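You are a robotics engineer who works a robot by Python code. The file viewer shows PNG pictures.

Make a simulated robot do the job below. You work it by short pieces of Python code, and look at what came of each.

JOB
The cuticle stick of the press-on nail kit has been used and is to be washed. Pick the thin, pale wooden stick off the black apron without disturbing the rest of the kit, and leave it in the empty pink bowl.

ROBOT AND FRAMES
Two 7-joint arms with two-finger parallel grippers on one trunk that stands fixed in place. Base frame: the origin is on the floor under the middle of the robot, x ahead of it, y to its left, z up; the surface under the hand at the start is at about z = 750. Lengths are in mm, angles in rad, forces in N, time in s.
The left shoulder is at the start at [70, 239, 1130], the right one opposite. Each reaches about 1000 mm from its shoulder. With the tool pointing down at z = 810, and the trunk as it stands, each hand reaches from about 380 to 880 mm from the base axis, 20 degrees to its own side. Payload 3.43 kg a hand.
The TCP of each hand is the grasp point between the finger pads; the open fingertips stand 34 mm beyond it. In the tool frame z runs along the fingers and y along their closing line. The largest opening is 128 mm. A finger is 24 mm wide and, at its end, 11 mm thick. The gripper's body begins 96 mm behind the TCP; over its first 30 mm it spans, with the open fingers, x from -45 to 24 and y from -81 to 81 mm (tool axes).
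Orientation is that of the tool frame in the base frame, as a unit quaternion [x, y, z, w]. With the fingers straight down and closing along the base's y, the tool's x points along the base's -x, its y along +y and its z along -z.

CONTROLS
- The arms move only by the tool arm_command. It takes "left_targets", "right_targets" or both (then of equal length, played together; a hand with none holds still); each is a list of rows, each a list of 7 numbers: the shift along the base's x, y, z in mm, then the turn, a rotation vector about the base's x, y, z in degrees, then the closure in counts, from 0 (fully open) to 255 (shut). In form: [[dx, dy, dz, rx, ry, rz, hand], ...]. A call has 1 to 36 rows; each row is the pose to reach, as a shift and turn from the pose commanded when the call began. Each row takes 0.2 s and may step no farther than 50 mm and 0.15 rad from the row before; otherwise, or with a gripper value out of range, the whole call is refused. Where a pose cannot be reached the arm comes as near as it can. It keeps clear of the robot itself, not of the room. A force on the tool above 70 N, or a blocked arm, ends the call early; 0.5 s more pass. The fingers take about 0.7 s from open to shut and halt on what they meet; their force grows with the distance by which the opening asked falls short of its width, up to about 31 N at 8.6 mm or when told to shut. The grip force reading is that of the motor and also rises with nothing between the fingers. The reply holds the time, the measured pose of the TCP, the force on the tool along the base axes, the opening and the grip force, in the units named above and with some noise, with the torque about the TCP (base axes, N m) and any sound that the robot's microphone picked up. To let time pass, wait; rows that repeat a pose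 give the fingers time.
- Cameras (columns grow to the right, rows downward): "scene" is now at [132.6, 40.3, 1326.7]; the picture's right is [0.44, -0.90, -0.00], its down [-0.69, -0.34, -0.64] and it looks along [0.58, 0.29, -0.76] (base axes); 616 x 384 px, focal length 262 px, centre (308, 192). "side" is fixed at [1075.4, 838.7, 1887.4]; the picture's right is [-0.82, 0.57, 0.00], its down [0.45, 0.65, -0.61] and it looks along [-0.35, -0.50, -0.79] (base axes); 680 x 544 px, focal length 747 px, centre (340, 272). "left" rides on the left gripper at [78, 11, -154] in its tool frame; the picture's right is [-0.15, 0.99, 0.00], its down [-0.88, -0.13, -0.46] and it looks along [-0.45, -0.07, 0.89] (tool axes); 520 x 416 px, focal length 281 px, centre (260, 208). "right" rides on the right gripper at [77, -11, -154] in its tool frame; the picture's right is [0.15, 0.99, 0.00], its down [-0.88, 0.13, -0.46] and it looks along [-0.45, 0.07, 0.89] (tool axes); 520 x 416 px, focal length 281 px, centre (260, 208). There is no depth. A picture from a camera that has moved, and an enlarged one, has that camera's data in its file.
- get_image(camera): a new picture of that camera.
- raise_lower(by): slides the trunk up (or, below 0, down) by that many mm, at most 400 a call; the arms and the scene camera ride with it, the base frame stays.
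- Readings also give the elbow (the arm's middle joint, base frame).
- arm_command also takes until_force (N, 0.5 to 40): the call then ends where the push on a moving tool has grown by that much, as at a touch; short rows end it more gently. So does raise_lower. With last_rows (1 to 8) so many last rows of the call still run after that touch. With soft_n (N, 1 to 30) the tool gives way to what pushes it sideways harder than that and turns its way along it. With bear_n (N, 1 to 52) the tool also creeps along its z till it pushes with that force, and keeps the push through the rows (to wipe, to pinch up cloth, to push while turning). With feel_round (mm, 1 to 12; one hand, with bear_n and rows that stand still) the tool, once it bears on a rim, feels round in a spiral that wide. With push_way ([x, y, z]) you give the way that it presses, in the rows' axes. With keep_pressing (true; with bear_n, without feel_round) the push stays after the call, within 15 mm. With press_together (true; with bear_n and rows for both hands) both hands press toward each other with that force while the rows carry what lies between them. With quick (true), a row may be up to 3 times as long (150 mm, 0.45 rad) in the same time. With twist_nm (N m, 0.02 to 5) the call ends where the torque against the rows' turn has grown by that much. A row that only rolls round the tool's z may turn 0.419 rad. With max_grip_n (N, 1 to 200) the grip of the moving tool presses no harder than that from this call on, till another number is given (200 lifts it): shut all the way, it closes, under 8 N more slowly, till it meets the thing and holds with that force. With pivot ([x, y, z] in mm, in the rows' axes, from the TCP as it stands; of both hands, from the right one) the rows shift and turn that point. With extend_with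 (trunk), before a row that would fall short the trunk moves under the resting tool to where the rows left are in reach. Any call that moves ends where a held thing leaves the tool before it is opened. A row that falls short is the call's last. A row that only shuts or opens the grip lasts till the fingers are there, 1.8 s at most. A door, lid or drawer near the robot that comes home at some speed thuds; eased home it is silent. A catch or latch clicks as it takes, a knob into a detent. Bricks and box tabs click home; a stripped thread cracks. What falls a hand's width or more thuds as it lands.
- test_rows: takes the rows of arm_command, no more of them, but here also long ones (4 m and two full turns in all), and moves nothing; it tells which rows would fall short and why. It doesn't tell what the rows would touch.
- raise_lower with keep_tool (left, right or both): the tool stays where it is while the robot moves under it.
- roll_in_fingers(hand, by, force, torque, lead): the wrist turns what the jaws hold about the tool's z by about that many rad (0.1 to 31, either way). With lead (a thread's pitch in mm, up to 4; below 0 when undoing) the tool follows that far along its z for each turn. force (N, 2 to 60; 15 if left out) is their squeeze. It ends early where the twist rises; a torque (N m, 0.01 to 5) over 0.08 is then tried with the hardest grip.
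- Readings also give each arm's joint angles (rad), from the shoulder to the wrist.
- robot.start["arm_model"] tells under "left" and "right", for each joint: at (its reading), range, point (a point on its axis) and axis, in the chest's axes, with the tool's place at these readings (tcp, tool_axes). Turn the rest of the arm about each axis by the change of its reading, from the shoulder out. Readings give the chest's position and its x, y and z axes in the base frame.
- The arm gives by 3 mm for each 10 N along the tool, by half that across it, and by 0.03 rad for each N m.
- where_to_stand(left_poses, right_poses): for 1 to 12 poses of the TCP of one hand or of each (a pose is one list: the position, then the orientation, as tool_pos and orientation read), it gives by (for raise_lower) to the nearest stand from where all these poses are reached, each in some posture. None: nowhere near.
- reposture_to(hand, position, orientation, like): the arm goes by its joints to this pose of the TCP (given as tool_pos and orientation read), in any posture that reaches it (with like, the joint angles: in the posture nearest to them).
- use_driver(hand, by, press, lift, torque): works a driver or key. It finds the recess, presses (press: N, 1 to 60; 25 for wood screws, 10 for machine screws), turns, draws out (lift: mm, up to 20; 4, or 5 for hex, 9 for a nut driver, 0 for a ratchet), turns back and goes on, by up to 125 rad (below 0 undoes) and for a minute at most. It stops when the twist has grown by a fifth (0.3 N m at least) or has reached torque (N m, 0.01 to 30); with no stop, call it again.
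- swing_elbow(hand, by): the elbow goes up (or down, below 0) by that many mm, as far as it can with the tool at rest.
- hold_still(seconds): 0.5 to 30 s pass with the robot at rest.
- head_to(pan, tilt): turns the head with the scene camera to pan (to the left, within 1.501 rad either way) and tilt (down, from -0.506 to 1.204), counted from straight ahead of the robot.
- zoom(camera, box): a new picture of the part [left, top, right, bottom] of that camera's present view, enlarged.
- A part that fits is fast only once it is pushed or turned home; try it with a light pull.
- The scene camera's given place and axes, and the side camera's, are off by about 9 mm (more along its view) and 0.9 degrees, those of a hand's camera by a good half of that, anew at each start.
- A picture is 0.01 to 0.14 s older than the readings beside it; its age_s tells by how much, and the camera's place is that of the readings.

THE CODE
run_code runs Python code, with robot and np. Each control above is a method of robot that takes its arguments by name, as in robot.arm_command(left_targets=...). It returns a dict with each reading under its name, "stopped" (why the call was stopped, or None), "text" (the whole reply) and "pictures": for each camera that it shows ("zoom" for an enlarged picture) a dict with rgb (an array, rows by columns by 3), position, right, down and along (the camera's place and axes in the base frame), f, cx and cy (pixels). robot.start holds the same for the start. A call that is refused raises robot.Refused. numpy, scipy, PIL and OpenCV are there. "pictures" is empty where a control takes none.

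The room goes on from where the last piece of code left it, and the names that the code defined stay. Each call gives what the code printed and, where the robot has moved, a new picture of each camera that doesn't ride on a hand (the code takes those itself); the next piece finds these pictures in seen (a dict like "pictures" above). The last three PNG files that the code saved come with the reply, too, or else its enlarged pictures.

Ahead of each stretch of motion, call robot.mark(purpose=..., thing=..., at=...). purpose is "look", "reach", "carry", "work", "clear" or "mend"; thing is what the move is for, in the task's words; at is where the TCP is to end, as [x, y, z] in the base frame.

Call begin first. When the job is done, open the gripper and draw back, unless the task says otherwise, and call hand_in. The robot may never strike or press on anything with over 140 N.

Request:
begin()

```text
The code runs in /workdir/runs/start0.
clock: 0.0
left_tool_pos: [536.8, 486.2, 1114.8]
left_orientation: [0.0, 1.0, -0.001, -0.002]
left_contact_force: [0.1, 0.6, 0.0]
left_wrist_torque: [-0.04, 0.0, -0.02]
left_width: 128.0
left_gripper_force: 0.1
left_joint angles: [1.916, 1.155, -1.422, 1.667, 1.768, -2.012, 0.565]
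left_elbow: [259.0, 616.0, 1202.4]
right_tool_pos: [744.2, -75.7, 1027.1]
right_orientation: [0.0, 1.0, -0.001, -0.001]
right_contact_force: [0.4, 1.4, 0.2]
right_wrist_torque: [-0.03, -0.01, 0.02]
right_width: 128.0
right_gripper_force: 0.1
right_joint angles: [1.531, 0.141, -1.002, 1.018, 1.211, -2.018, 0.78]
right_elbow: [496.3, -271.3, 1131.8]
trunk travel left (down, up): [-611.0, 329.0]
chest position: [4.5, 0.4, 1130.1]
chest axes: [[1.0, -0.0002, -0.0044], [0.0002, 1.0, -0.0017], [0.0044, 0.0017, 1.0]]
head pan, tilt: [0.459, 0.866]
at 0 s; pictures: scene, side
```

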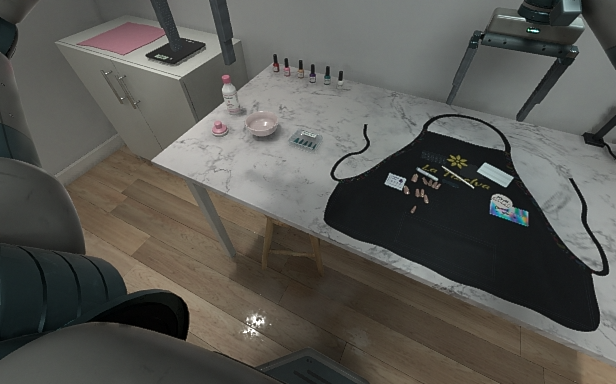

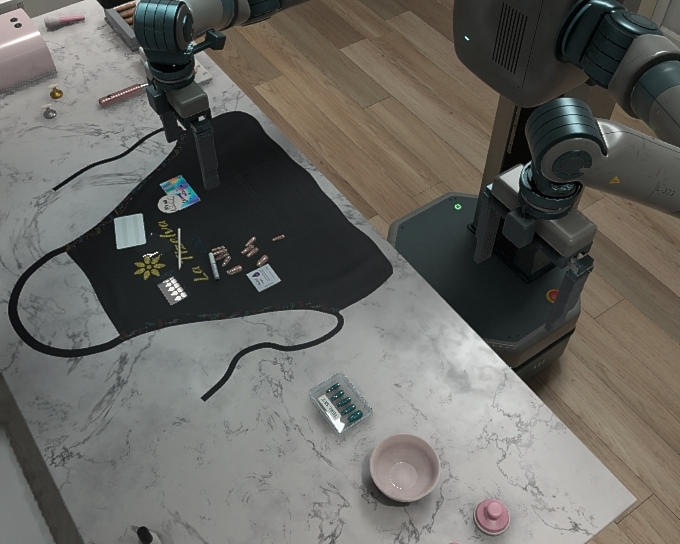

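```python
from PIL import Image
print(robot.start.keys())
for c,p in robot.start['pictures'].items():
    print(c,{k:v for k,v in p.items() if k!='rgb'})
z1=robot.zoom(camera='side',box=[130,200,250,300])['pictures']['zoom']
z2=robot.zoom(camera='scene',box=[410,140,510,210])['pictures']['zoom']
z3=robot.zoom(camera='side',box=[330,400,480,520])['pictures']['zoom']
for i,z in enumerate([z1,z2,z3]):
    print({k:v for k,v in z.items() if k!='rgb'}, z['rgb'].shape)
    Image.fromarray(z['rgb']).save(f'z{i}.png')
```

```text
dict_keys(['stopped', 'text', 'clock', 'left_tool_pos', 'left_orientation', 'left_contact_force', 'left_wrist_torque', 'left_width', 'left_gripper_force', 'left_joint angles', 'left_elbow', 'right_tool_pos', 'right_orientation', 'right_contact_force', 'right_wrist_torque', 'right_width', 'right_gripper_force', 'right_joint angles', 'right_elbow', 'trunk travel left (down, up)', 'chest position', 'chest axes', 'head pan, tilt', 'pictures', 'arm_model'])
scene {'position': array([ 132.6,   40.3, 1326.7]), 'right': array([ 4.436e-01, -8.962e-01, -4.000e-04]), 'down': array([-0.6856, -0.3391, -0.6442]), 'along': array([ 0.5772,  0.2861, -0.7649]), 'f': 261.8, 'cx': 308.0, 'cy': 192.0, 'age_s': 0.049}
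right {'position': array([ 666.1,  -85.8, 1180.6]), 'right': array([-1.468e-01,  9.891e-01, -9.000e-04]), 'down': array([0.8816, 0.1313, 0.4533]), 'along': array([ 0.4485,  0.0657, -0.8914]), 'f': 281.1, 'cx': 260.0, 'cy': 208.0, 'age_s': 0.052}
left {'position': array([ 457.7,  497.4, 1269.8]), 'right': array([ 1.465e-01,  9.892e-01, -5.000e-04]), 'down': array([ 0.8804, -0.1301,  0.4561]), 'along': array([ 0.4511, -0.0672, -0.8899]), 'f': 281.1, 'cx': 260.0, 'cy': 208.0, 'age_s': 0.05}
side {'position': array([1075.4,  838.7, 1887.4]), 'right': array([-0.8202,  0.5721,  0.    ]), 'down': array([ 0.4543,  0.6513, -0.6077]), 'along': array([-0.3477, -0.4985, -0.7941]), 'f': 747.3, 'cx': 340.0, 'cy': 272.0, 'age_s': 0.073}
{'position': array([1075.4,  838.7, 1887.4]), 'right': array([-0.8202,  0.5721,  0.    ]), 'down': array([ 0.4543,  0.6513, -0.6077]), 'along': array([-0.3477, -0.4985, -0.7941]), 'f': 4065.4, 'cx': 1156.0, 'cy': 391.7, 'age_s': 0.073} (544, 680, 3)
{'position': array([ 132.6,   40.3, 1326.7]), 'right': array([ 4.436e-01, -8.962e-01, -4.000e-04]), 'down': array([-0.6856, -0.3391, -0.6442]), 'along': array([ 0.5772,  0.2861, -0.7649]), 'f': 1436.1, 'cx': -525.8, 'cy': 285.3, 'age_s': 0.049} (384, 616, 3)
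{'position': array([1075.4,  838.7, 1887.4]), 'right': array([-0.8202,  0.5721,  0.    ]), 'down': array([ 0.4543,  0.6513, -0.6077]), 'along': array([-0.3477, -0.4985, -0.7941]), 'f': 3387.8, 'cx': 45.3, 'cy': -580.3, 'age_s': 0.073} (544, 680, 3)
at 0 s; pictures: z0.png, z1.png, z2.png
```

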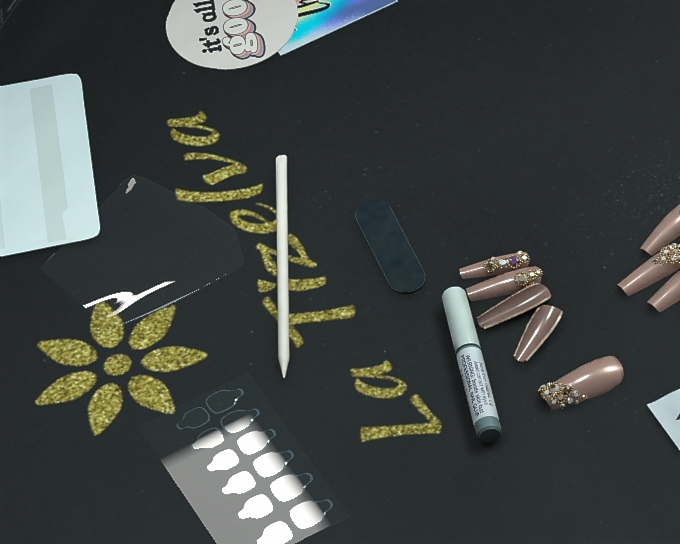

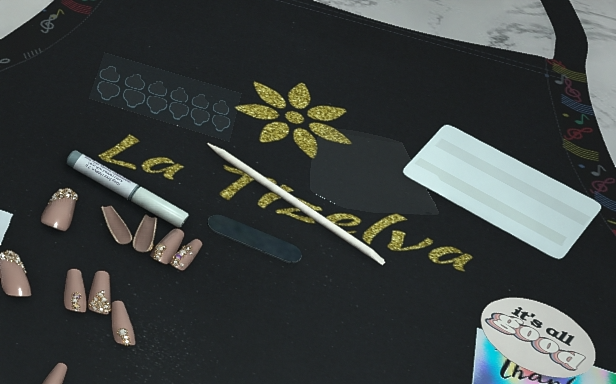

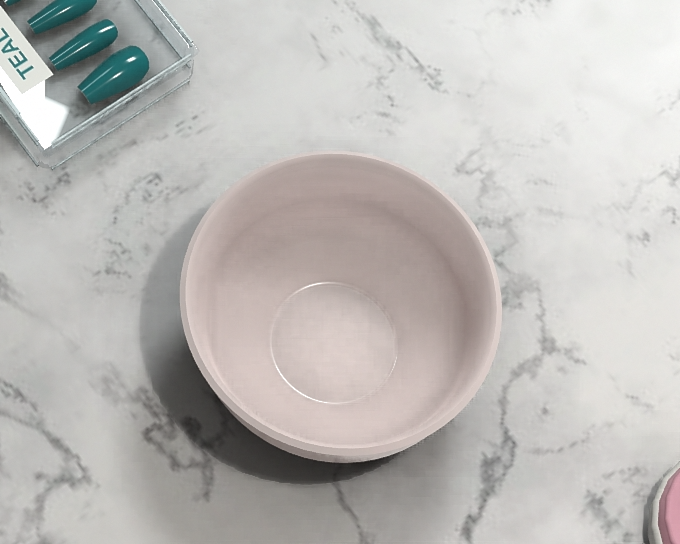

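```python
def ray(p,u,v):
    d=p['along']+p['right']*(u-p['cx'])/p['f']+p['down']*(v-p['cy'])/p['f']
    return np.array(p['position']),d/np.linalg.norm(d)
def onz(p,u,v,z):
    o,d=ray(p,u,v); return o+d*(z-o[2])/d[2]
def tri(*obs):
    A=np.zeros((3,3));b=np.zeros(3);rs=[]
    for p,u,v in obs:
        o,d=ray(p,u,v);M=np.eye(3)-np.outer(d,d);A+=M;b+=M@o;rs.append((o,M))
    x=np.linalg.solve(A,b)
    return x,[round(float(np.linalg.norm(M@(x-o))),1) for o,M in rs]
def proj(p,x):
    d=np.array(x)-p['position'];return np.array([p['cx']+p['f']*(d@p['right'])/(d@p['along']),p['cy']+p['f']*(d@p['down'])/(d@p['along'])])
np.set_printoptions(precision=1,suppress=True)
print(tri((z1,284,378),(z2,207,143)),tri((z1,281,156),(z2,384,263)))
for z in (752,):
    print(onz(z1,284,378,z),onz(z1,281,156,z),onz(z2,207,143,z),onz(z2,384,263,z))
z4=robot.zoom(camera='scene',box=[220,95,310,155])['pictures']['zoom']
Image.fromarray(z4['rgb']).save('z4.png')
pr=robot.get_image(camera='right')['pictures']['right']
pl=robot.get_image(camera='left')['pictures']['left']
Image.fromarray(pr['rgb']).save('pr.png');Image.fromarray(pl['rgb']).save('pl.png')
```

```text
(array([830.1, -62.6, 757.5]), [9.9, 9.9]) (array([ 781.6, -159.2,  754.1]), [10.3, 10.3])
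[827.  -54.9 752. ] [ 779.9 -147.9  752. ] [846.8 -72.5 752. ] [ 793.9 -170.   752. ]
at 0 s; pictures: z4.png, pr.png, pl.png
```

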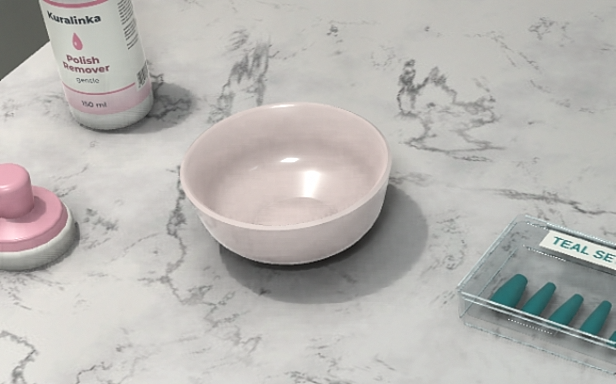

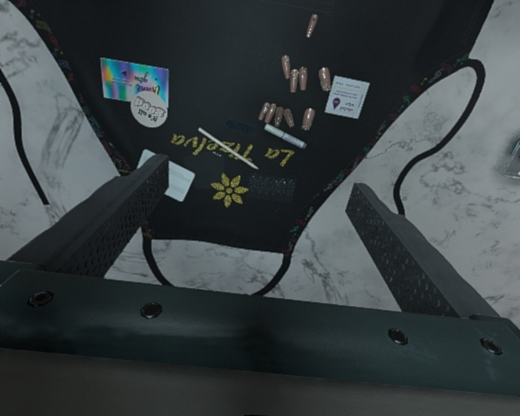

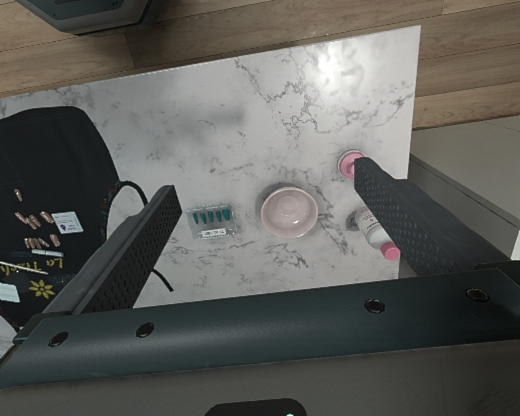

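```python
zr=robot.zoom(camera='right',box=[170,100,290,196])['pictures']['zoom']
zl=robot.zoom(camera='left',box=[240,172,340,252])['pictures']['zoom']
zl2=robot.zoom(camera='left',box=[0,225,100,305])['pictures']['zoom']
for n,z in (('zr',zr),('zl',zl),('zl2',zl2)):
    Image.fromarray(z['rgb']).save(n+'.png'); print({k:v for k,v in z.items() if k!='rgb'})
print(robot.start['arm_model'])
```

```text
{'position': array([ 666.1,  -85.8, 1180.6]), 'right': array([-0.1,  1. , -0. ]), 'down': array([0.9, 0.1, 0.5]), 'along': array([ 0.4,  0.1, -0.9]), 'f': 1218.0, 'cx': 390.0, 'cy': 468.0, 'age_s': 0.052}
{'position': array([ 457.7,  497.4, 1269.8]), 'right': array([ 0.1,  1. , -0. ]), 'down': array([ 0.9, -0.1,  0.5]), 'along': array([ 0.5, -0.1, -0.9]), 'f': 1461.5, 'cx': 104.0, 'cy': 187.2, 'age_s': 0.05}
{'position': array([ 457.7,  497.4, 1269.8]), 'right': array([ 0.1,  1. , -0. ]), 'down': array([ 0.9, -0.1,  0.5]), 'along': array([ 0.5, -0.1, -0.9]), 'f': 1461.5, 'cx': 1352.0, 'cy': -88.4, 'age_s': 0.05}
{'left': {'at': [1.91637, 1.15558, -1.42244, 1.66661, 1.76749, -2.01324, 0.56601], 'range': [[-1.15192, 2.96706], [-0.40143, 2.56563], [-2.56563, 2.56563], [0.03491, 2.51327], [-2.86234, 2.86234], [-2.00713, 2.00713], [-3.00197, 3.00197]], 'point': [[65.0, 161.4, 0.9], [65.0, 237.5, 1.1], [113.7, 355.1, 19.0], [253.5, 616.3, 75.6], [350.1, 592.5, 128.2], [523.9, 481.4, 227.3], [524.4, 481.5, 172.3]], 'axis': [[0.0, -1.0, -0.0017], [-0.3428, -0.0016, 0.9394], [-0.379, -0.9148, -0.1399], [0.4661, -0.0581, -0.8828], [-0.7595, 0.4855, -0.433], [-0.5361, -0.8441, -0.006], [-0.0078, -0.0022, 1.0]], 'slides': [False, False, False, False, False, False, False], 'tcp': [525.8, 481.9, -8.7], 'tool_axes': [[-1.0, -0.0001, -0.0078], [-0.0002, 1.0, 0.0022], [0.0078, 0.0022, -1.0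]]}, 'right': {'at': [1.531, 0.14207, -1.00112, 1.01788, 1.21196, -2.0169, 0.78069], 'range': [[-1.15192, 2.96706], [-0.40143, 2.56563], [-2.56563, 2.56563], [0.03491, 2.51327], [-2.86234, 2.86234], [-2.00713, 2.00713], [-3.00197, 3.00197]], 'point': [[65.0, -165.2, 0.4], [65.0, -241.4, 0.2], [192.2, -259.6, -4.3], [493.3, -274.9, 2.6], [587.1, -224.7, 39.6], [732.9, -79.6, 139.8], [733.4, -79.5, 84.8]], 'axis': [[0.0, -1.0, -0.0017], [-0.0355, 0.0017, -0.9994], [0.9893, -0.1416, -0.0353], [-0.0465, -0.5354, 0.8433], [0.6372, 0.6342, 0.4378], [0.7039, -0.7103, 0.0043], [0.008, 0.0019, -1.0]], 'slides': [False, False, False, False, False, False, False], 'tcp': [734.8, -79.1, -96.2], 'tool_axes': [[-1.0, -0.0002, -0.008], [-0.0003, 1.0, 0.0019], [0.008, 0.0019, -1.0]]}}
at 0 s; pictures: zr.png, zl.png, zl2.png
```

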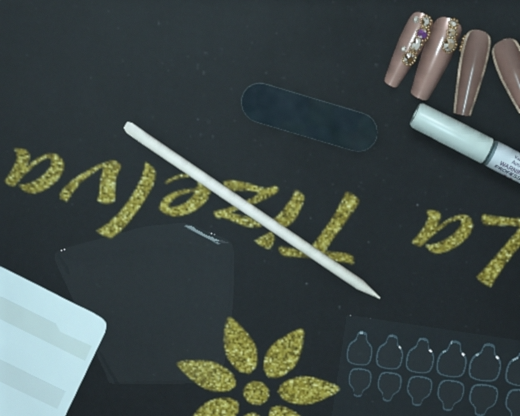

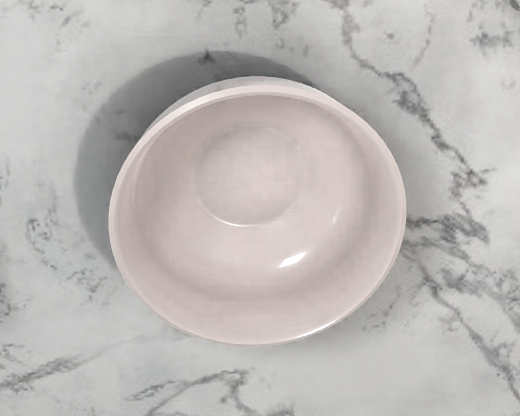

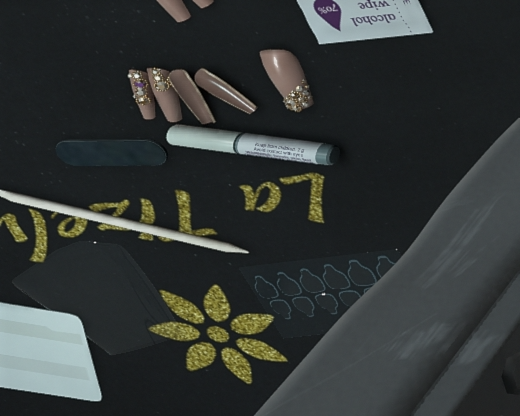

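```python
np.set_printoptions(precision=2,suppress=True)
print('tip',tri((z1,284,378),(z2,207,143),(zr,381,298),(zl2,249,252)),tri((zr,381,298),(zl2,249,252)))
for z in (750,753,756):
    a=onz(zr,381,298,z);b=onz(zr,126,126,z);print(z,a,b,np.linalg.norm(a-b),(a+b)/2,np.degrees(np.arctan2(*(a-b)[[1,0]])))
for n,uv in dict(file_a=(241,100),file_b=(378,135),file_low1=(255,118),file_low2=(355,151),film1=(185,223),film2=(232,244),film3=(234,330),film4=(57,250),film5=(150,223),glue=(412,118),tabs=(349,317)).items():
    print(n,onz(zr,*uv,752))
from scipy.optimize import least_squares
rim={'zl':(zl,[(108,222),(406,205),(257,84),(257,344),(150,130),(360,120),(150,305),(365,298)]),
'z3':(z3,[(180,300),(502,313),(335,150),(345,455),(225,197),(460,203),(222,403),(460,411)]),
'z4':(z4,[(180,172),(391,158),(295,102),(280,231),(220,121),(360,117),(210,215),(355,209)])}
def fitc(P):
    A=np.c_[2*P[:,:2],np.ones(len(P))];s=np.linalg.lstsq(A,(P[:,:2]**2).sum(1),rcond=None)[0];r=np.sqrt(s[2]+s[0]**2+s[1]**2)
    return s[:2],r,np.std(np.linalg.norm(P[:,:2]-s[:2],axis=1))
for z in (785,795,805):
    for n,(p,pts) in rim.items():
        print(z,n,fitc(np.array([onz(p,u,v,z) for u,v in pts])))
print('bottom',onz(zl,248,175,754),onz(z3,334,343,754),tri((zl,248,175),(z3,334,343)))
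print(np.linalg.norm(onz(z3,271,343,754)-onz(z3,398,343,754)))
```

```text
tip (array([822.94, -65.15, 752.22]), [8.7, 15.6, 10.1, 4.3]) (array([818.29, -66.5 , 746.3 ]), [3.6, 3.6])
750 [813.38 -67.73 750.  ] [ 764.51 -164.25  750.  ] 108.18766782780577 [ 788.95 -115.99  750.  ] 63.14592579509336
753 [812.36 -67.85 753.  ] [ 763.83 -163.7   753.  ] 107.43392188381269 [ 788.09 -115.78  753.  ] 63.14592579509335
756 [811.33 -67.98 756.  ] [ 763.14 -163.16  756.  ] 106.68017593981969 [ 787.24 -115.57  756.  ] 63.145925795093284
file_a [ 749.51 -125.39  752.  ]
file_b [754.29 -77.33 752.  ]
file_low1 [ 754.81 -120.06  752.  ]
file_low2 [760.91 -84.48 752.  ]
film1 [ 795.18 -141.29  752.  ]
film2 [ 800.4  -123.95  752.  ]
film3 [ 833.16 -120.29  752.  ]
film4 [ 811.94 -186.4   752.  ]
film5 [ 797.02 -153.69  752.  ]
glue [746.86 -66.57 752.  ]
tabs [821.76 -78.51 752.  ]
785 zl (array([725.67, 515.75]), np.float64(55.455292503576864), np.float64(0.5200296478697374))
785 z3 (array([726.22, 515.04]), np.float64(54.874019959129555), np.float64(0.6282871740835222))
785 z4 (array([762.98, 534.68]), np.float64(58.51322498999751), np.float64(0.9593459330539039))
795 zl (array([720.14, 515.38]), np.float64(54.31141270771488), np.float64(0.5093029637140243))
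795 z3 (array([729.39, 517.97]), np.float64(54.376251273002644), np.float64(0.6225879072649291))
795 z4 (array([751.34, 525.56]), np.float64(57.433047308808995), np.float64(0.9416360210536371))
805 zl (array([714.61, 515.  ]), np.float64(53.16753291185116), np.float64(0.49857627955829575))
805 z3 (array([732.56, 520.91]), np.float64(53.87848258686382), np.float64(0.6168886404462858))
805 z4 (array([739.71, 516.43]), np.float64(56.35286962762091), np.float64(0.9239261090534064))
bottom [722.13 515.49 754.  ] [728.45 517.19 754.  ] (array([726.08, 515.43, 746.6 ]), [0.4, 0.4])
44.27209768264828
at 0 s; pictures: none, as the robot has not moved
```

```python
from scipy.spatial.transform import Rotation as R
Rdown=R.from_quat([0,1,0,0])
def Rz(a): return R.from_euler('z',a,degrees=True)
def pose(p,r): return [float(v) for v in p]+[float(v) for v in r.as_quat()]
def wts(**k):
    try:
        r=robot.where_to_stand(**k); return r['text']
    except Exception as e: return repr(e)
s=np.array([np.cos(np.radians(63.1)),np.sin(np.radians(63.1)),0])
for yaw in (63.1,-116.9):
    print('R pick',yaw,wts(right_poses=[pose([788,-116,786],Rz(yaw)*Rdown)]))
    for lean in (0,4,7,10,14):
        r=R.from_rotvec(-s*np.radians(lean))*Rz(yaw)*Rdown
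        zt=r.apply([0,0,1])
        print('L pick',yaw,lean,zt,wts(left_poses=[pose(np.array([795,-102,752])-34*zt,r)]))
for t in (0,40,60,75):
    r=Rz(49)*R.from_euler('y',-t,degrees=True)*Rdown
    zt=r.apply([0,0,1])
    print('R bowl',t,zt,wts(right_poses=[pose(np.array([724,516,810])-34*zt,r)]))
```

```text
R pick 63.1 by: -100.0
L pick 63.1 0 [ 0.  0. -1.] by: None
L pick 63.1 4 [ 0.06 -0.03 -1.  ] by: None
L pick 63.1 7 [ 0.11 -0.06 -0.99] by: None
L pick 63.1 10 [ 0.15 -0.08 -0.98] by: None
L pick 63.1 14 [ 0.22 -0.11 -0.97] by: None
R pick -116.9 by: -100.0
L pick -116.9 0 [ 0.  0. -1.] by: None
L pick -116.9 4 [ 0.06 -0.03 -1.  ] by: None
L pick -116.9 7 [ 0.11 -0.06 -0.99] by: None
L pick -116.9 10 [ 0.15 -0.08 -0.98] by: None
L pick -116.9 14 [ 0.22 -0.11 -0.97] by: None
R bowl 0 [ 0.  0. -1.] by: None
R bowl 40 [ 0.42  0.49 -0.77] by: None
R bowl 60 [ 0.57  0.65 -0.5 ] by: None
R bowl 75 [ 0.63  0.73 -0.26] by: None
at 0 s; pictures: scene, side
```

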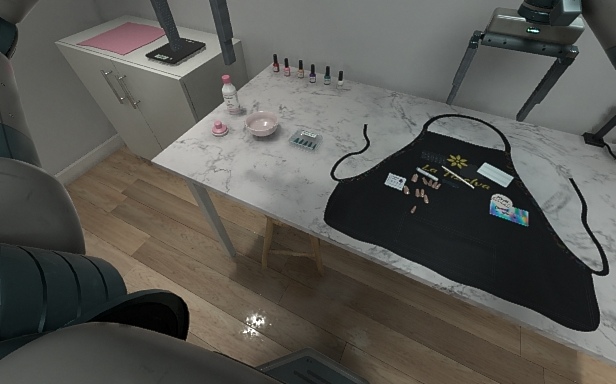

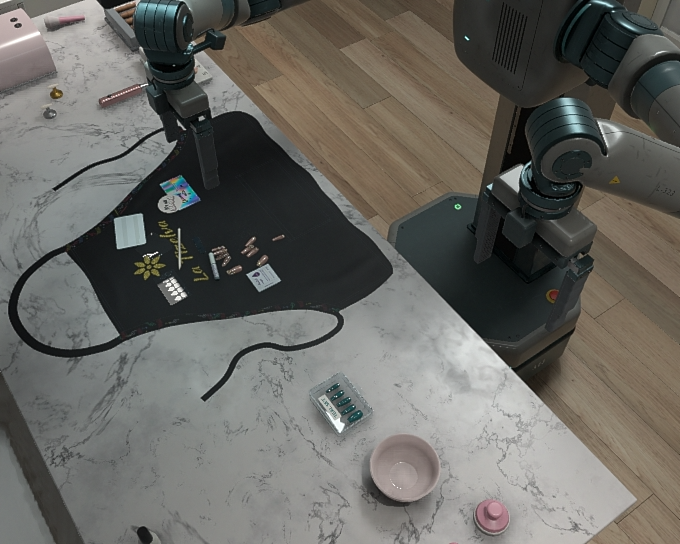

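```python
from scipy.spatial.transform import Slerp
def ori(yaw,pitch=0):  # pitch>0: fingers lean toward heading (tool -x side)
    return Rz(yaw)*R.from_euler('y',-pitch,degrees=True)*Rdown
cmd={h:(np.array(robot.start[h+'_tool_pos'],float),R.from_quat(robot.start[h+'_orientation'])) for h in ('left','right')}
def cnt(w): return int(round(255*(1-w/128)))
def row(h,p,r,w):
    p0,r0=cmd[h]
    return [float(v) for v in (np.array(p)-p0)]+[float(v) for v in (r*r0.inv()).as_rotvec(degrees=True)]+[cnt(w)]
B=np.array([763.8,-163.7,753]); G=B+s*16
def hand_poses(tipR,yaw,pR,pL,sep):
    rR=ori(yaw,pR); d=rR.apply([-1,0,0])
    PR=np.array(tipR)-rR.apply([0,0,32])
    rL=ori(yaw-180,pL); PL=np.array(tipR)+d*sep-rL.apply([0,0,25])
    return PR,rR,PL,rL
for tipR,yaw,pR,pL,sep in [((620,100,850),80,30,15,48),((600,60,850),90,30,15,48),((600,60,850),90,25,25,48),((600,60,850),90,35,0,48),((600,60,850),90,30,15,70)]:
    PR,rR,PL,rL=hand_poses(tipR,yaw,pR,pL,sep)
    Rr=[row('right',G+[0,0,90],ori(63.1),16),row('right',G+[0,0,32],ori(63.1),16),row('right',G+[0,0,110],ori(63.1),4),row('right',PR,rR,4),row('right',PR,rR,4),row('right',PR-rR.apply([0,0,100]),rR,20),row('right',PR-rR.apply([0,0,100]),rR,20)]
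    L0=row('left',*cmd['left'],128)
    Lr=[L0,L0,L0,row('left',PL-rL.apply([0,0,50]),rL,25),row('left',PL,rL,25),row('left',PL,rL,4),row('left',[724,535,810],ori(-60,15),4)]
    print(tipR,yaw,pR,pL,sep);print(robot.test_rows(left_targets=Lr,right_targets=Rr)['text'])
```

```text
(620, 100, 850) 80 30 15 48
every row is in reach
(600, 60, 850) 90 30 15 48
every row is in reach
(600, 60, 850) 90 25 25 48
every row is in reach
(600, 60, 850) 90 35 0 48
every row is in reach
(600, 60, 850) 90 30 15 70
every row is in reach
at 0 s; pictures: scene, side
```

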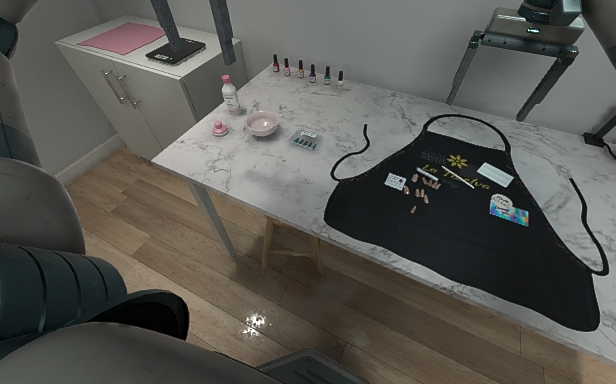

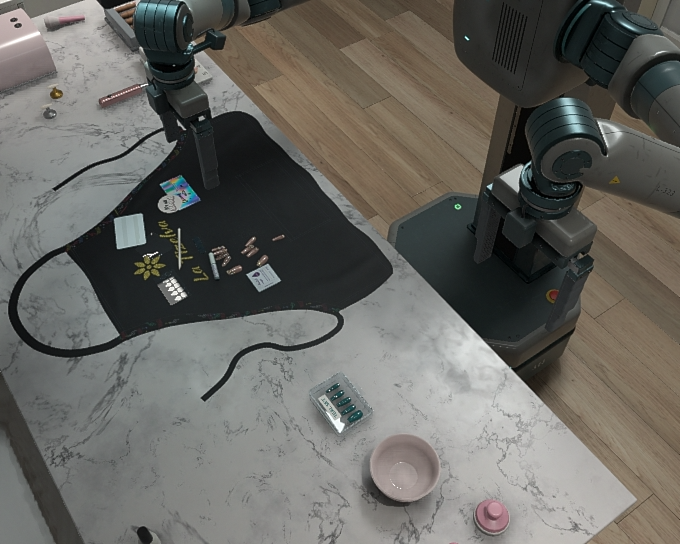

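```python
def zoom(c,box): return robot.zoom(camera=c,box=[int(b) for b in box])['pictures']['zoom']
def show(name,zs,gamma=1.0,cols=2):
    ims=[(255*(z['rgb']/255.)**gamma).astype(np.uint8) for z in zs]
    h=max(i.shape[0] for i in ims);w=max(i.shape[1] for i in ims)
    cols=min(cols,len(ims));rows=(len(ims)+cols-1)//cols
    out=np.zeros((h*rows,w*cols,3),np.uint8)
    for k,i in enumerate(ims): out[(k//cols)*h:(k//cols)*h+i.shape[0],(k%cols)*w:(k%cols)*w+i.shape[1]]=i
    Image.fromarray(out).save(name)
fr=[zoom('right',[105,140,195,212]),zoom('right',[320,165,410,237])]
fl=[zoom('left',[120,168,210,240]),zoom('left',[325,140,415,212])]
show('f.png',fr+fl,0.6)
zr0=zoom('right',[110,40,370,248])
show('zr0.png',[zr0])
st0=robot.start
def tool(st,h): return np.array(st[h+'_tool_pos'],float),R.from_quat(st[h+'_orientation'])
for h,f in (('right',fr),('left',fl)):
    p,r=tool(st0,h)
    for z,y in zip(f,(-64,64)):
        print(h,[proj(z,p+r.apply([x,yy,34])) for x,yy in ((12,y),(-12,y),(12,y+np.sign(y)*11))])
```

```text
right [array([366.52, 108.64]), array([366.5 , 292.06]), array([272.61,  95.43])]
right [array([166.13, 110.68]), array([113.13, 279.19]), array([251.52, 122.69])]
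left [array([293.29,  92.32]), array([346.21, 259.23]), array([208.5 , 104.28])]
left [array([141.47, 108.45]), array([141.8 , 289.87]), array([234.37,  95.34])]
at 0 s; pictures: f.png, zr0.png
```

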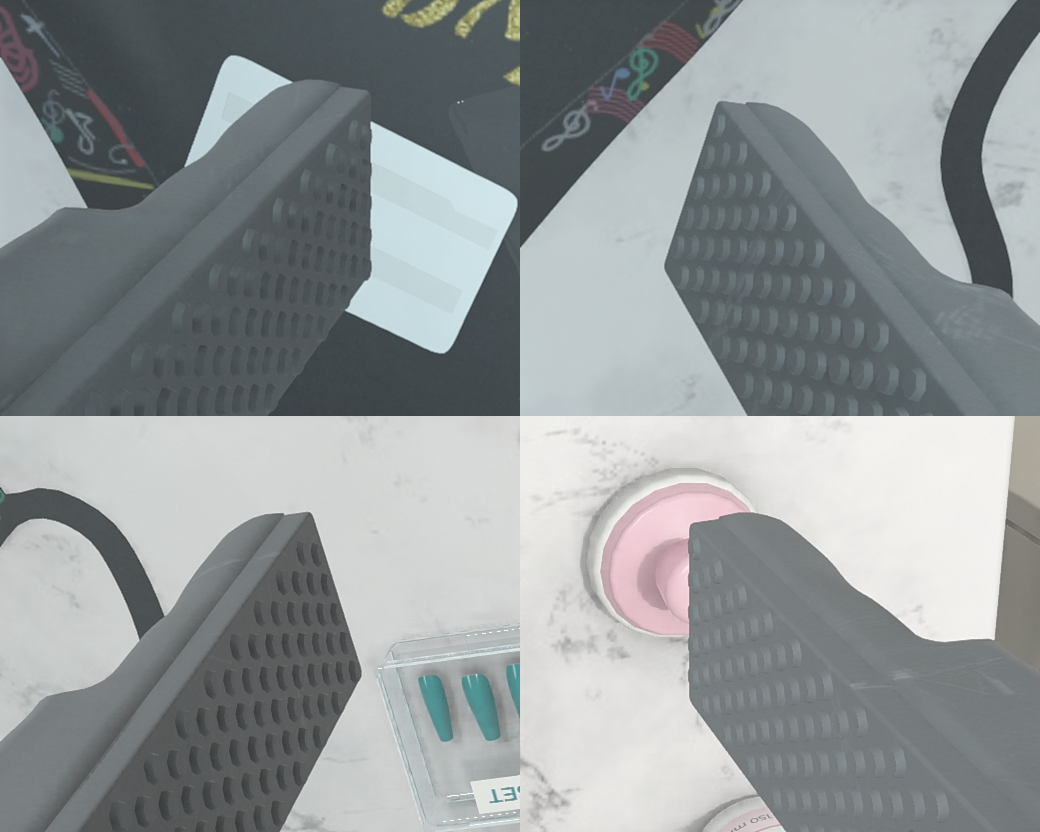

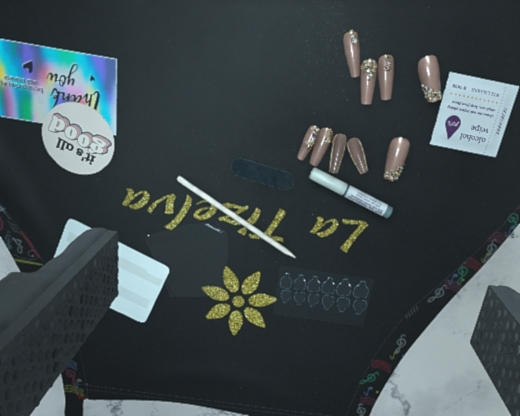

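```python
wid={'left':128.,'right':128.}
def ease(t): return 0.5-0.5*np.cos(np.pi*t)
def bez(pts,t):
    pts=[np.array(p,float) for p in pts]
    while len(pts)>1: pts=[a*(1-t)+b*t for a,b in zip(pts[:-1],pts[1:])]
    return pts[0]
def path(h,p1,r1,w1,n,via=(),rspan=(0,1),wspan=(0,1)):
    p0,r0=cmd[h];out=[]
    rv=(r1*r0.inv()).as_rotvec()
    for i in range(1,n+1):
        t=i/n
        tr=ease(np.clip((t-rspan[0])/(rspan[1]-rspan[0]),0,1));tw=np.clip((t-wspan[0])/(wspan[1]-wspan[0]),0,1)
        out.append((bez([p0,*via,p1],ease(t)),R.from_rotvec(rv*tr)*r0,wid[h]+(w1-wid[h])*tw))
    return out
def go(left=None,right=None,test=False,**k):
    a={}
    for h,P in (('left',left),('right',right)):
        if P: a[h+'_targets']=[row(h,*q) for q in P]
    if test: return robot.test_rows(**a)['text']
    r=robot.arm_command(**a,**k)
    for h,P in (('left',left),('right',right)):
        if P:
            cmd[h]=(np.array(P[-1][0],float),P[-1][1]) if not r['stopped'] else tool(r,h)
            wid[h]=P[-1][2]
    print(r['text']);return r
H=np.array([771,-151,830.])
P=path('right',H,ori(63.1),16,12,via=[H+[0,0,90]],wspan=(0,0.8))
print(go(right=P,test=True))
robot.mark(purpose='reach',thing='cuticle stick',at=[771,-151,786])
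st1=go(right=P)
p1=robot.get_image(camera='right')['pictures']['right']
z1a=zoom('right',[170,110,370,270])
z1b=zoom('right',[200,140,310,228])
show('a.png',[p1,z1a,z1b],0.7)
```

```text
every row is in reach
clock: 3.7
left_tool_pos: [537.0, 486.4, 1114.9]
left_orientation: [0.0, 1.0, -0.001, -0.002]
left_contact_force: [0.5, -1.0, 0.3]
left_wrist_torque: [-0.02, -0.01, 0.03]
left_width: 128.0
left_gripper_force: 0.1
left_joint angles: [1.913, 1.157, -1.424, 1.667, 1.766, -2.011, 0.564]
left_elbow: [261.6, 621.5, 1205.0]
right_tool_pos: [769.3, -152.1, 830.8]
right_orientation: [-0.524, 0.852, 0.002, -0.002]
right_contact_force: [-0.3, -0.2, 0.1]
right_wrist_torque: [0.01, -0.01, -0.03]
right_width: 15.4
right_gripper_force: 0.1
right_joint angles: [1.379, 0.305, -1.33, 1.002, 1.321, -1.623, -0.435]
right_elbow: [483.2, -340.2, 1061.2]
right joints allow a turn about the tool's z of: [3.491, -2.443]
trunk travel left (down, up): [-611.0, 329.0]
chest position: [4.4, 2.0, 1132.3]
chest axes: [[1.0, 0.0, -0.0044], [0.0, 1.0, -0.0013], [0.0044, 0.0013, 1.0]]
head pan, tilt: [0.459, 0.866]
at 4 s; pictures: scene, side, a.png
```

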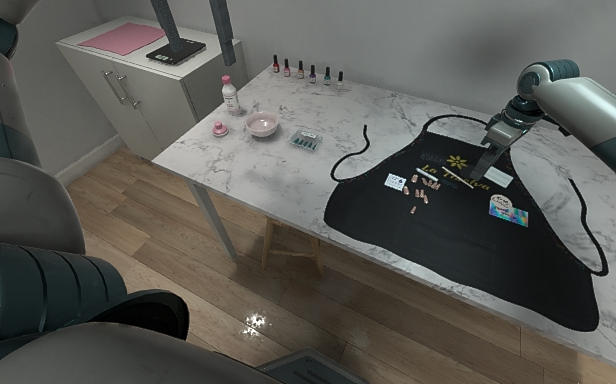

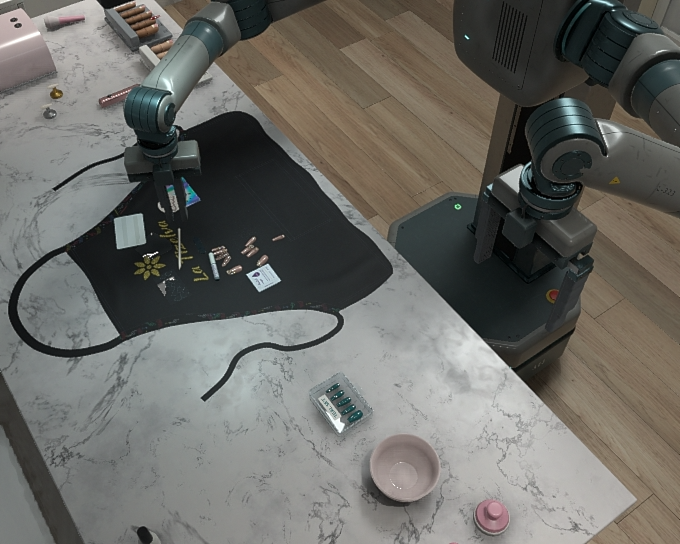

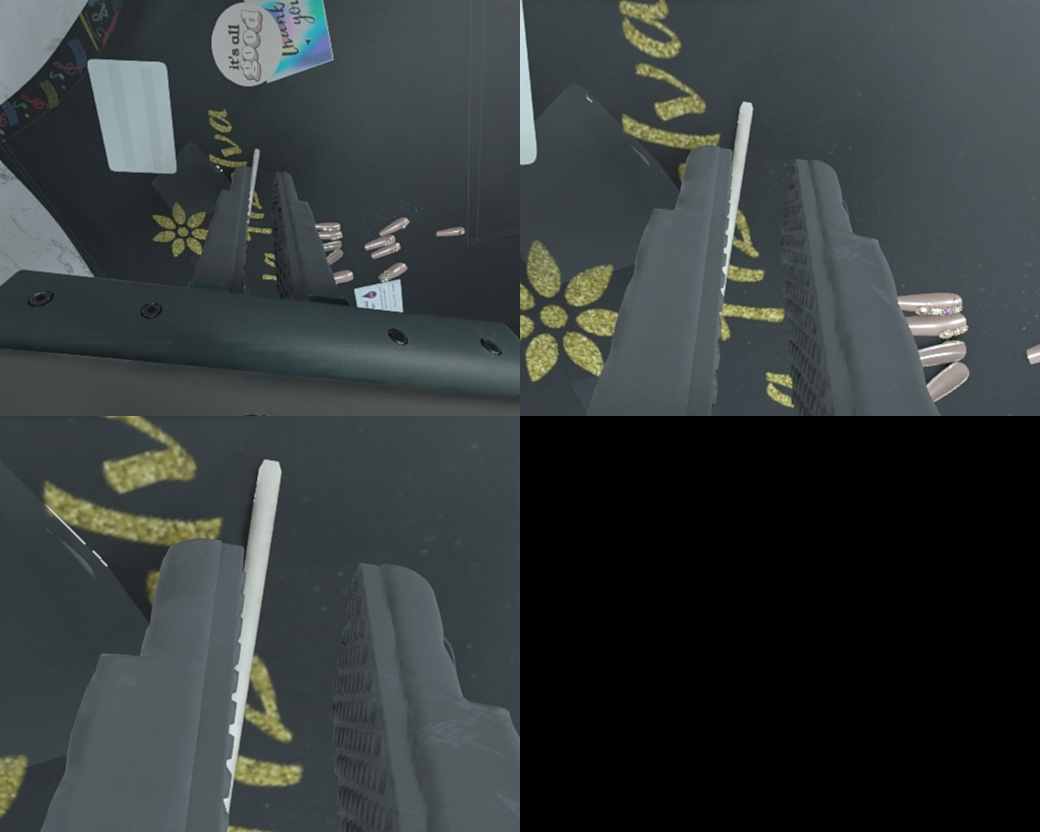

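```python
import cv2
def ortho(p,x0,x1,y0,y1,z,res=0.25):
    xs=np.arange(x0,x1,res);ys=np.arange(y0,y1,res)
    X,Y=np.meshgrid(xs,ys,indexing='ij')
    D=np.stack([X,Y,np.full_like(X,z)],-1)-p['position']
    w=D@p['along'];u=p['cx']+p['f']*(D@p['right'])/w-0.5;v=p['cy']+p['f']*(D@p['down'])/w-0.5
    return cv2.remap(p['rgb'],u.astype(np.float32),v.astype(np.float32),cv2.INTER_CUBIC)
hv=[zoom('right',b) for b in ([180,0,350,136],[130,130,300,266],[300,190,470,326],[170,80,300,184])]
ext=(600,900,-290,60);res=0.33
sift=cv2.SIFT_create(contrastThreshold=0.02)
def feats(p):
    g=cv2.cvtColor(ortho(p,*ext,752,res),cv2.COLOR_RGB2GRAY);k,d=sift.detectAndCompute(g,None)
    return np.array([[ext[0]+q.pt[1]*res,ext[2]+q.pt[0]*res,752] for q in k]),d
M=[]
for a in (zr0,zr):
    Pa,da=feats(a)
    for b in hv:
        Pb,db=feats(b);n=0
        for m,m2 in cv2.BFMatcher().knnMatch(da,db,k=2):
            if m.distance<0.7*m2.distance and np.linalg.norm(Pa[m.queryIdx]-Pb[m.trainIdx])<15:
                M.append((a,proj(a,Pa[m.queryIdx]),b,proj(b,Pb[m.trainIdx])));n+=1
        print(n,end=' ')
def corr(p,T,x):
    tp,tr=T;dR=tr*R.from_rotvec(np.radians(x[3:6]))*tr.inv()
    q=dict(p);q['position']=p['position']+tr.apply(x[:3])
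    for k in ('right','down','along'): q[k]=dR.apply(p[k])
    return q
T0=tool(st0,'right');T1=tool(st1,'right')
FT=[(fr[0],T0,(370,91),1,-1,128),(fr[0],T0,(371,276),-1,-1,128),(fr[1],T0,(199,101),1,1,128),(fr[1],T0,(145,267),-1,1,128),(z1b,T1,(244,130),1,-1,15.4),(z1b,T1,(359,147),1,1,15.4)]
Mf=[m for m in M if (lambda P: P[0]>765 or P[1]<-150)(onz(m[0],*m[1],752))]
print(len(M),len(Mf))
def resid(x):
    C={id(p):corr(p,T0,x) for p in (zr0,zr)};C.update({id(p):corr(p,T1,x) for p in hv})
    r=[]
    for a,ua,b,ub in Mf: r+=list(((onz(C[id(a)],*ua,x[6])-onz(C[id(b)],*ub,x[6]))[:2]-x[9:11])/0.7)
    for p,T,uv,sx,sy,w in FT:
        r+=list((proj(corr(p,T,x),T[0]+T[1].apply([sx*x[7],sy*(w/2+x[8]),34]))-uv)/2.5)
    r+=list(x[:3]/3)+list(x[3:6]/0.4)+[(x[6]-751)/5,(x[7]-11.5)/1,x[8]/1,x[9]/0.7,x[10]/0.7]
    return np.array(r)
sol=least_squares(resid,[0,0,0,0,0,0,752,11.5,0,0,0],loss='soft_l1')
xR=sol.x;print(xR,np.sqrt(np.diag(np.linalg.inv(sol.jac.T@sol.jac))));print(np.median(abs(sol.fun)),sol.fun[-23:])
zs=xR[6]+2.2
c=corr(z1b,T1,xR);c0=corr(zr,T0,xR)
e0=onz(c,270,45,zs);e1=onz(c,258.5,130,zs)
print(e0,e1,onz(c0,126,126,zs),onz(c0,381,298,zs))
print('in tool',[T1[1].inv().apply(e-T1[0]) for e in (e0,e1,onz(c,281,60,zs),onz(c,229,395,zs))])
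o=ortho(c0,730,850,-200,-50,xR[6],0.25);o2=ortho(corr(z1a,T1,xR),730,850,-200,-50,xR[6],0.25)
show('o.png',[{'rgb':o},{'rgb':o2}],0.6)
```

```text
86 116 34 47 62 441 0 153 939 905
[ -2.16  -2.28   3.21  -0.12  -0.35  -0.1  749.7   11.67   0.62  -0.63
  -0.03] [0.69 0.37 1.43 0.06 0.08 0.15 1.47 0.18 0.51 0.53 0.49]
0.06595895961147555 [-0.31  0.64 -0.77 -0.35 -0.47 -0.26 -0.73  0.08  3.32  0.03  2.47 -0.31
 -0.72 -0.76  1.07 -0.31 -0.86 -0.24 -0.26  0.17  0.62 -0.9  -0.04]
[ 768.99 -165.34  751.9 ] [ 775.92 -151.2   751.9 ] [ 768.3  -164.58  751.9 ] [816.65 -69.01 751.9 ]
in tool [array([11.85, -6.13, 78.88]), array([-3.9 , -5.93, 78.86]), array([ 9.48, -3.83, 78.89]), array([-59.75,  -3.98,  78.8 ])]
at 4 s; pictures: o.png
```

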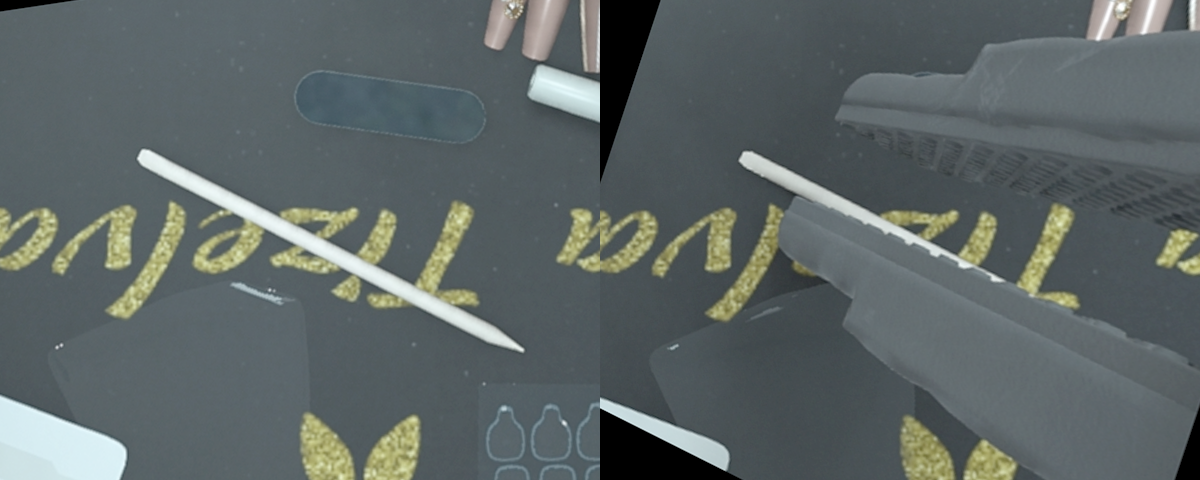

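```python
Gp=T1[0]+T1[1].apply([-5,-5.9,78.9]);print(Gp)
off=cmd['right'][0]-T1[0];print(off)
tgt=np.array([Gp[0]+off[0]*0.8,Gp[1]+off[1]*0.8,791])
st2=go(right=path('right',tgt,ori(63.1),16,5,via=[tgt+[0,0,20]]))
T2=tool(st2,'right')
z2b=zoom('right',[205,130,315,218]);z2a=zoom('right',[170,110,370,270])
zs2=zoom('scene',[430,145,510,200])
show('a.png',[z2a,z2b,zs2],0.7)
```

```text
[ 776.39 -150.2   751.86]
[ 1.7  1.1 -0.8]
clock: 5.1
left_tool_pos: [537.1, 486.3, 1115.0]
left_orientation: [0.0, 1.0, -0.001, -0.002]
left_contact_force: [-0.2, 0.6, 0.6]
left_wrist_torque: [0.01, 0.0, -0.01]
left_width: 128.0
left_gripper_force: 0.0
left_joint angles: [1.916, 1.155, -1.422, 1.665, 1.768, -2.012, 0.564]
left_elbow: [258.6, 619.4, 1204.0]
right_tool_pos: [776.7, -150.4, 792.2]
right_orientation: [-0.524, 0.852, 0.001, -0.002]
right_contact_force: [0.1, 0.1, 0.4]
right_wrist_torque: [0.01, 0.04, 0.0]
right_width: 15.4
right_gripper_force: 0.0
right_joint angles: [1.349, 0.274, -1.365, 0.923, 1.318, -1.555, -0.475]
right_elbow: [482.8, -325.3, 1048.8]
right joints allow a turn about the tool's z of: [3.491, -2.443]
trunk travel left (down, up): [-611.0, 329.0]
chest position: [4.2, 2.0, 1130.2]
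chest axes: [[1.0, 0.0, -0.0044], [0.0, 1.0, -0.0014], [0.0044, 0.0014, 1.0]]
head pan, tilt: [0.459, 0.866]
at 5 s; pictures: scene, side, a.png
```

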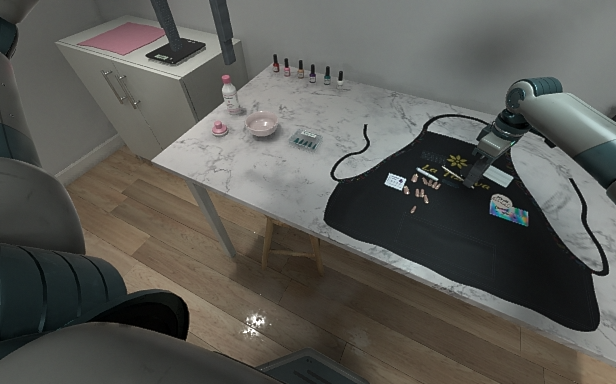

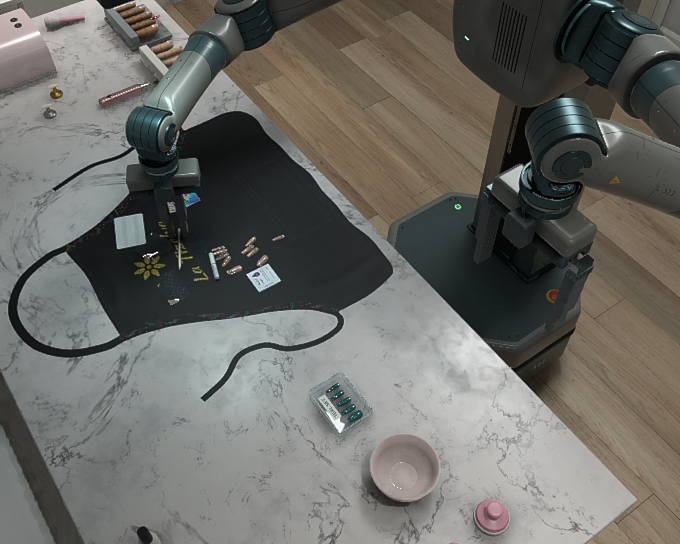

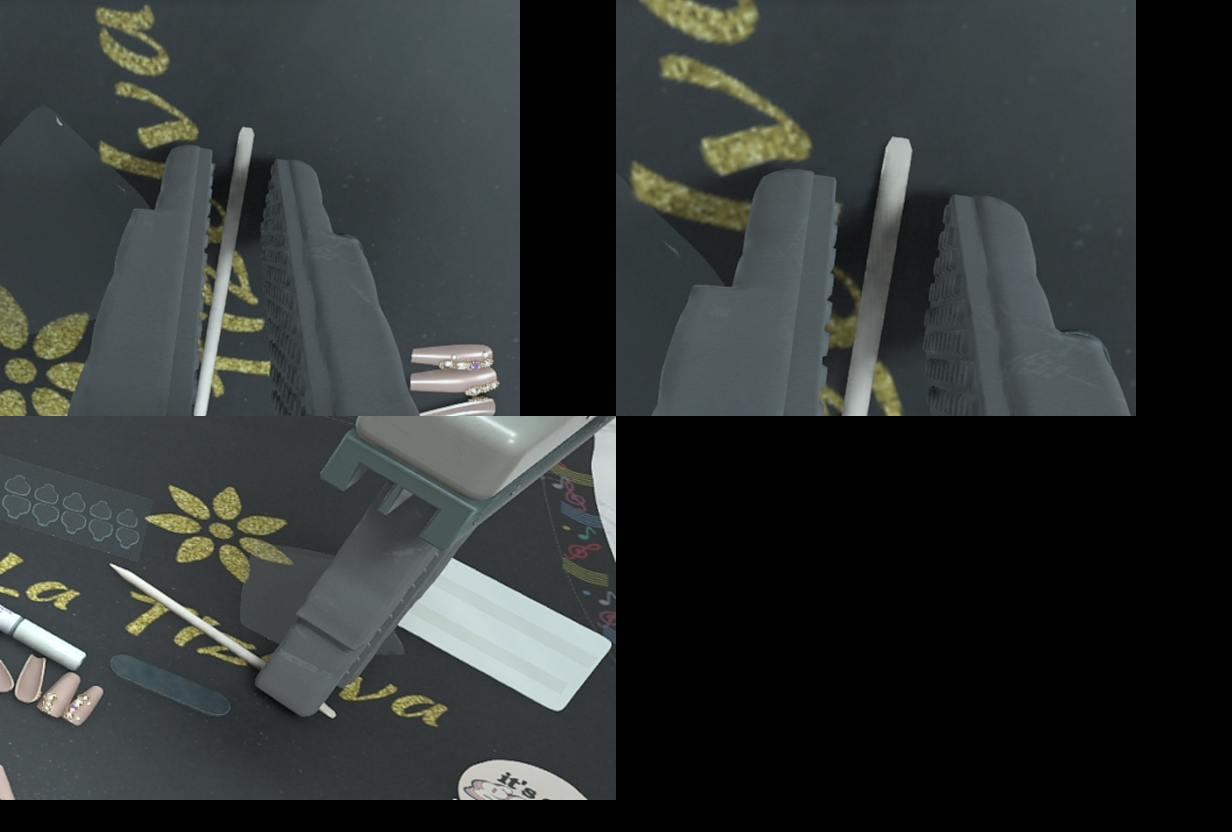

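```python
c=corr(z2b,T2,xR)
print([T2[1].inv().apply(onz(c,u,v,752.5)-T2[0]) for u,v in ((283,138),(241,410))])
p0,r0=cmd['right']
st3=go(right=[(p0+[0,0,-d],r0,16) for d in (2,4,5.5,6.5,7.5,8.5,9.5,10.5,11.5,12.5)],until_force=2.5)
z3b=zoom('right',[205,130,315,218]);zs3=zoom('scene',[430,145,510,200])
show('a.png',[z3b,zs3],0.7)
```

```text
[array([15.14,  0.13, 39.74]), array([-31.66,   0.59,  39.63])]
clock: 7.2
left_tool_pos: [537.2, 486.3, 1114.7]
left_orientation: [0.0, 1.0, -0.001, -0.002]
left_contact_force: [-0.2, -0.3, 0.5]
left_wrist_torque: [0.01, 0.0, 0.0]
left_width: 128.0
left_gripper_force: 0.0
left_joint angles: [1.915, 1.155, -1.422, 1.663, 1.768, -2.012, 0.564]
left_elbow: [258.6, 619.4, 1204.0]
right_tool_pos: [777.0, -149.3, 785.8]
right_orientation: [-0.524, 0.852, 0.001, -0.002]
right_contact_force: [-0.5, -0.6, -0.3]
right_wrist_torque: [0.03, 0.02, -0.01]
right_width: 15.4
right_gripper_force: 0.1
right_joint angles: [1.342, 0.269, -1.365, 0.911, 1.312, -1.546, -0.48]
right_elbow: [482.4, -318.8, 1040.4]
right joints allow a turn about the tool's z of: [3.491, -2.443]
trunk travel left (down, up): [-611.0, 329.0]
chest position: [4.1, 2.0, 1130.1]
chest axes: [[1.0, 0.0, -0.0043], [0.0, 1.0, -0.0015], [0.0043, 0.0015, 1.0]]
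head pan, tilt: [0.459, 0.866]
stopped in row 8 (right hand): the force on the tool changed by as much as was asked; the commanded pose now lies on the row's line, as far along as the tool got
at 7 s; pictures: scene, side, a.png
```

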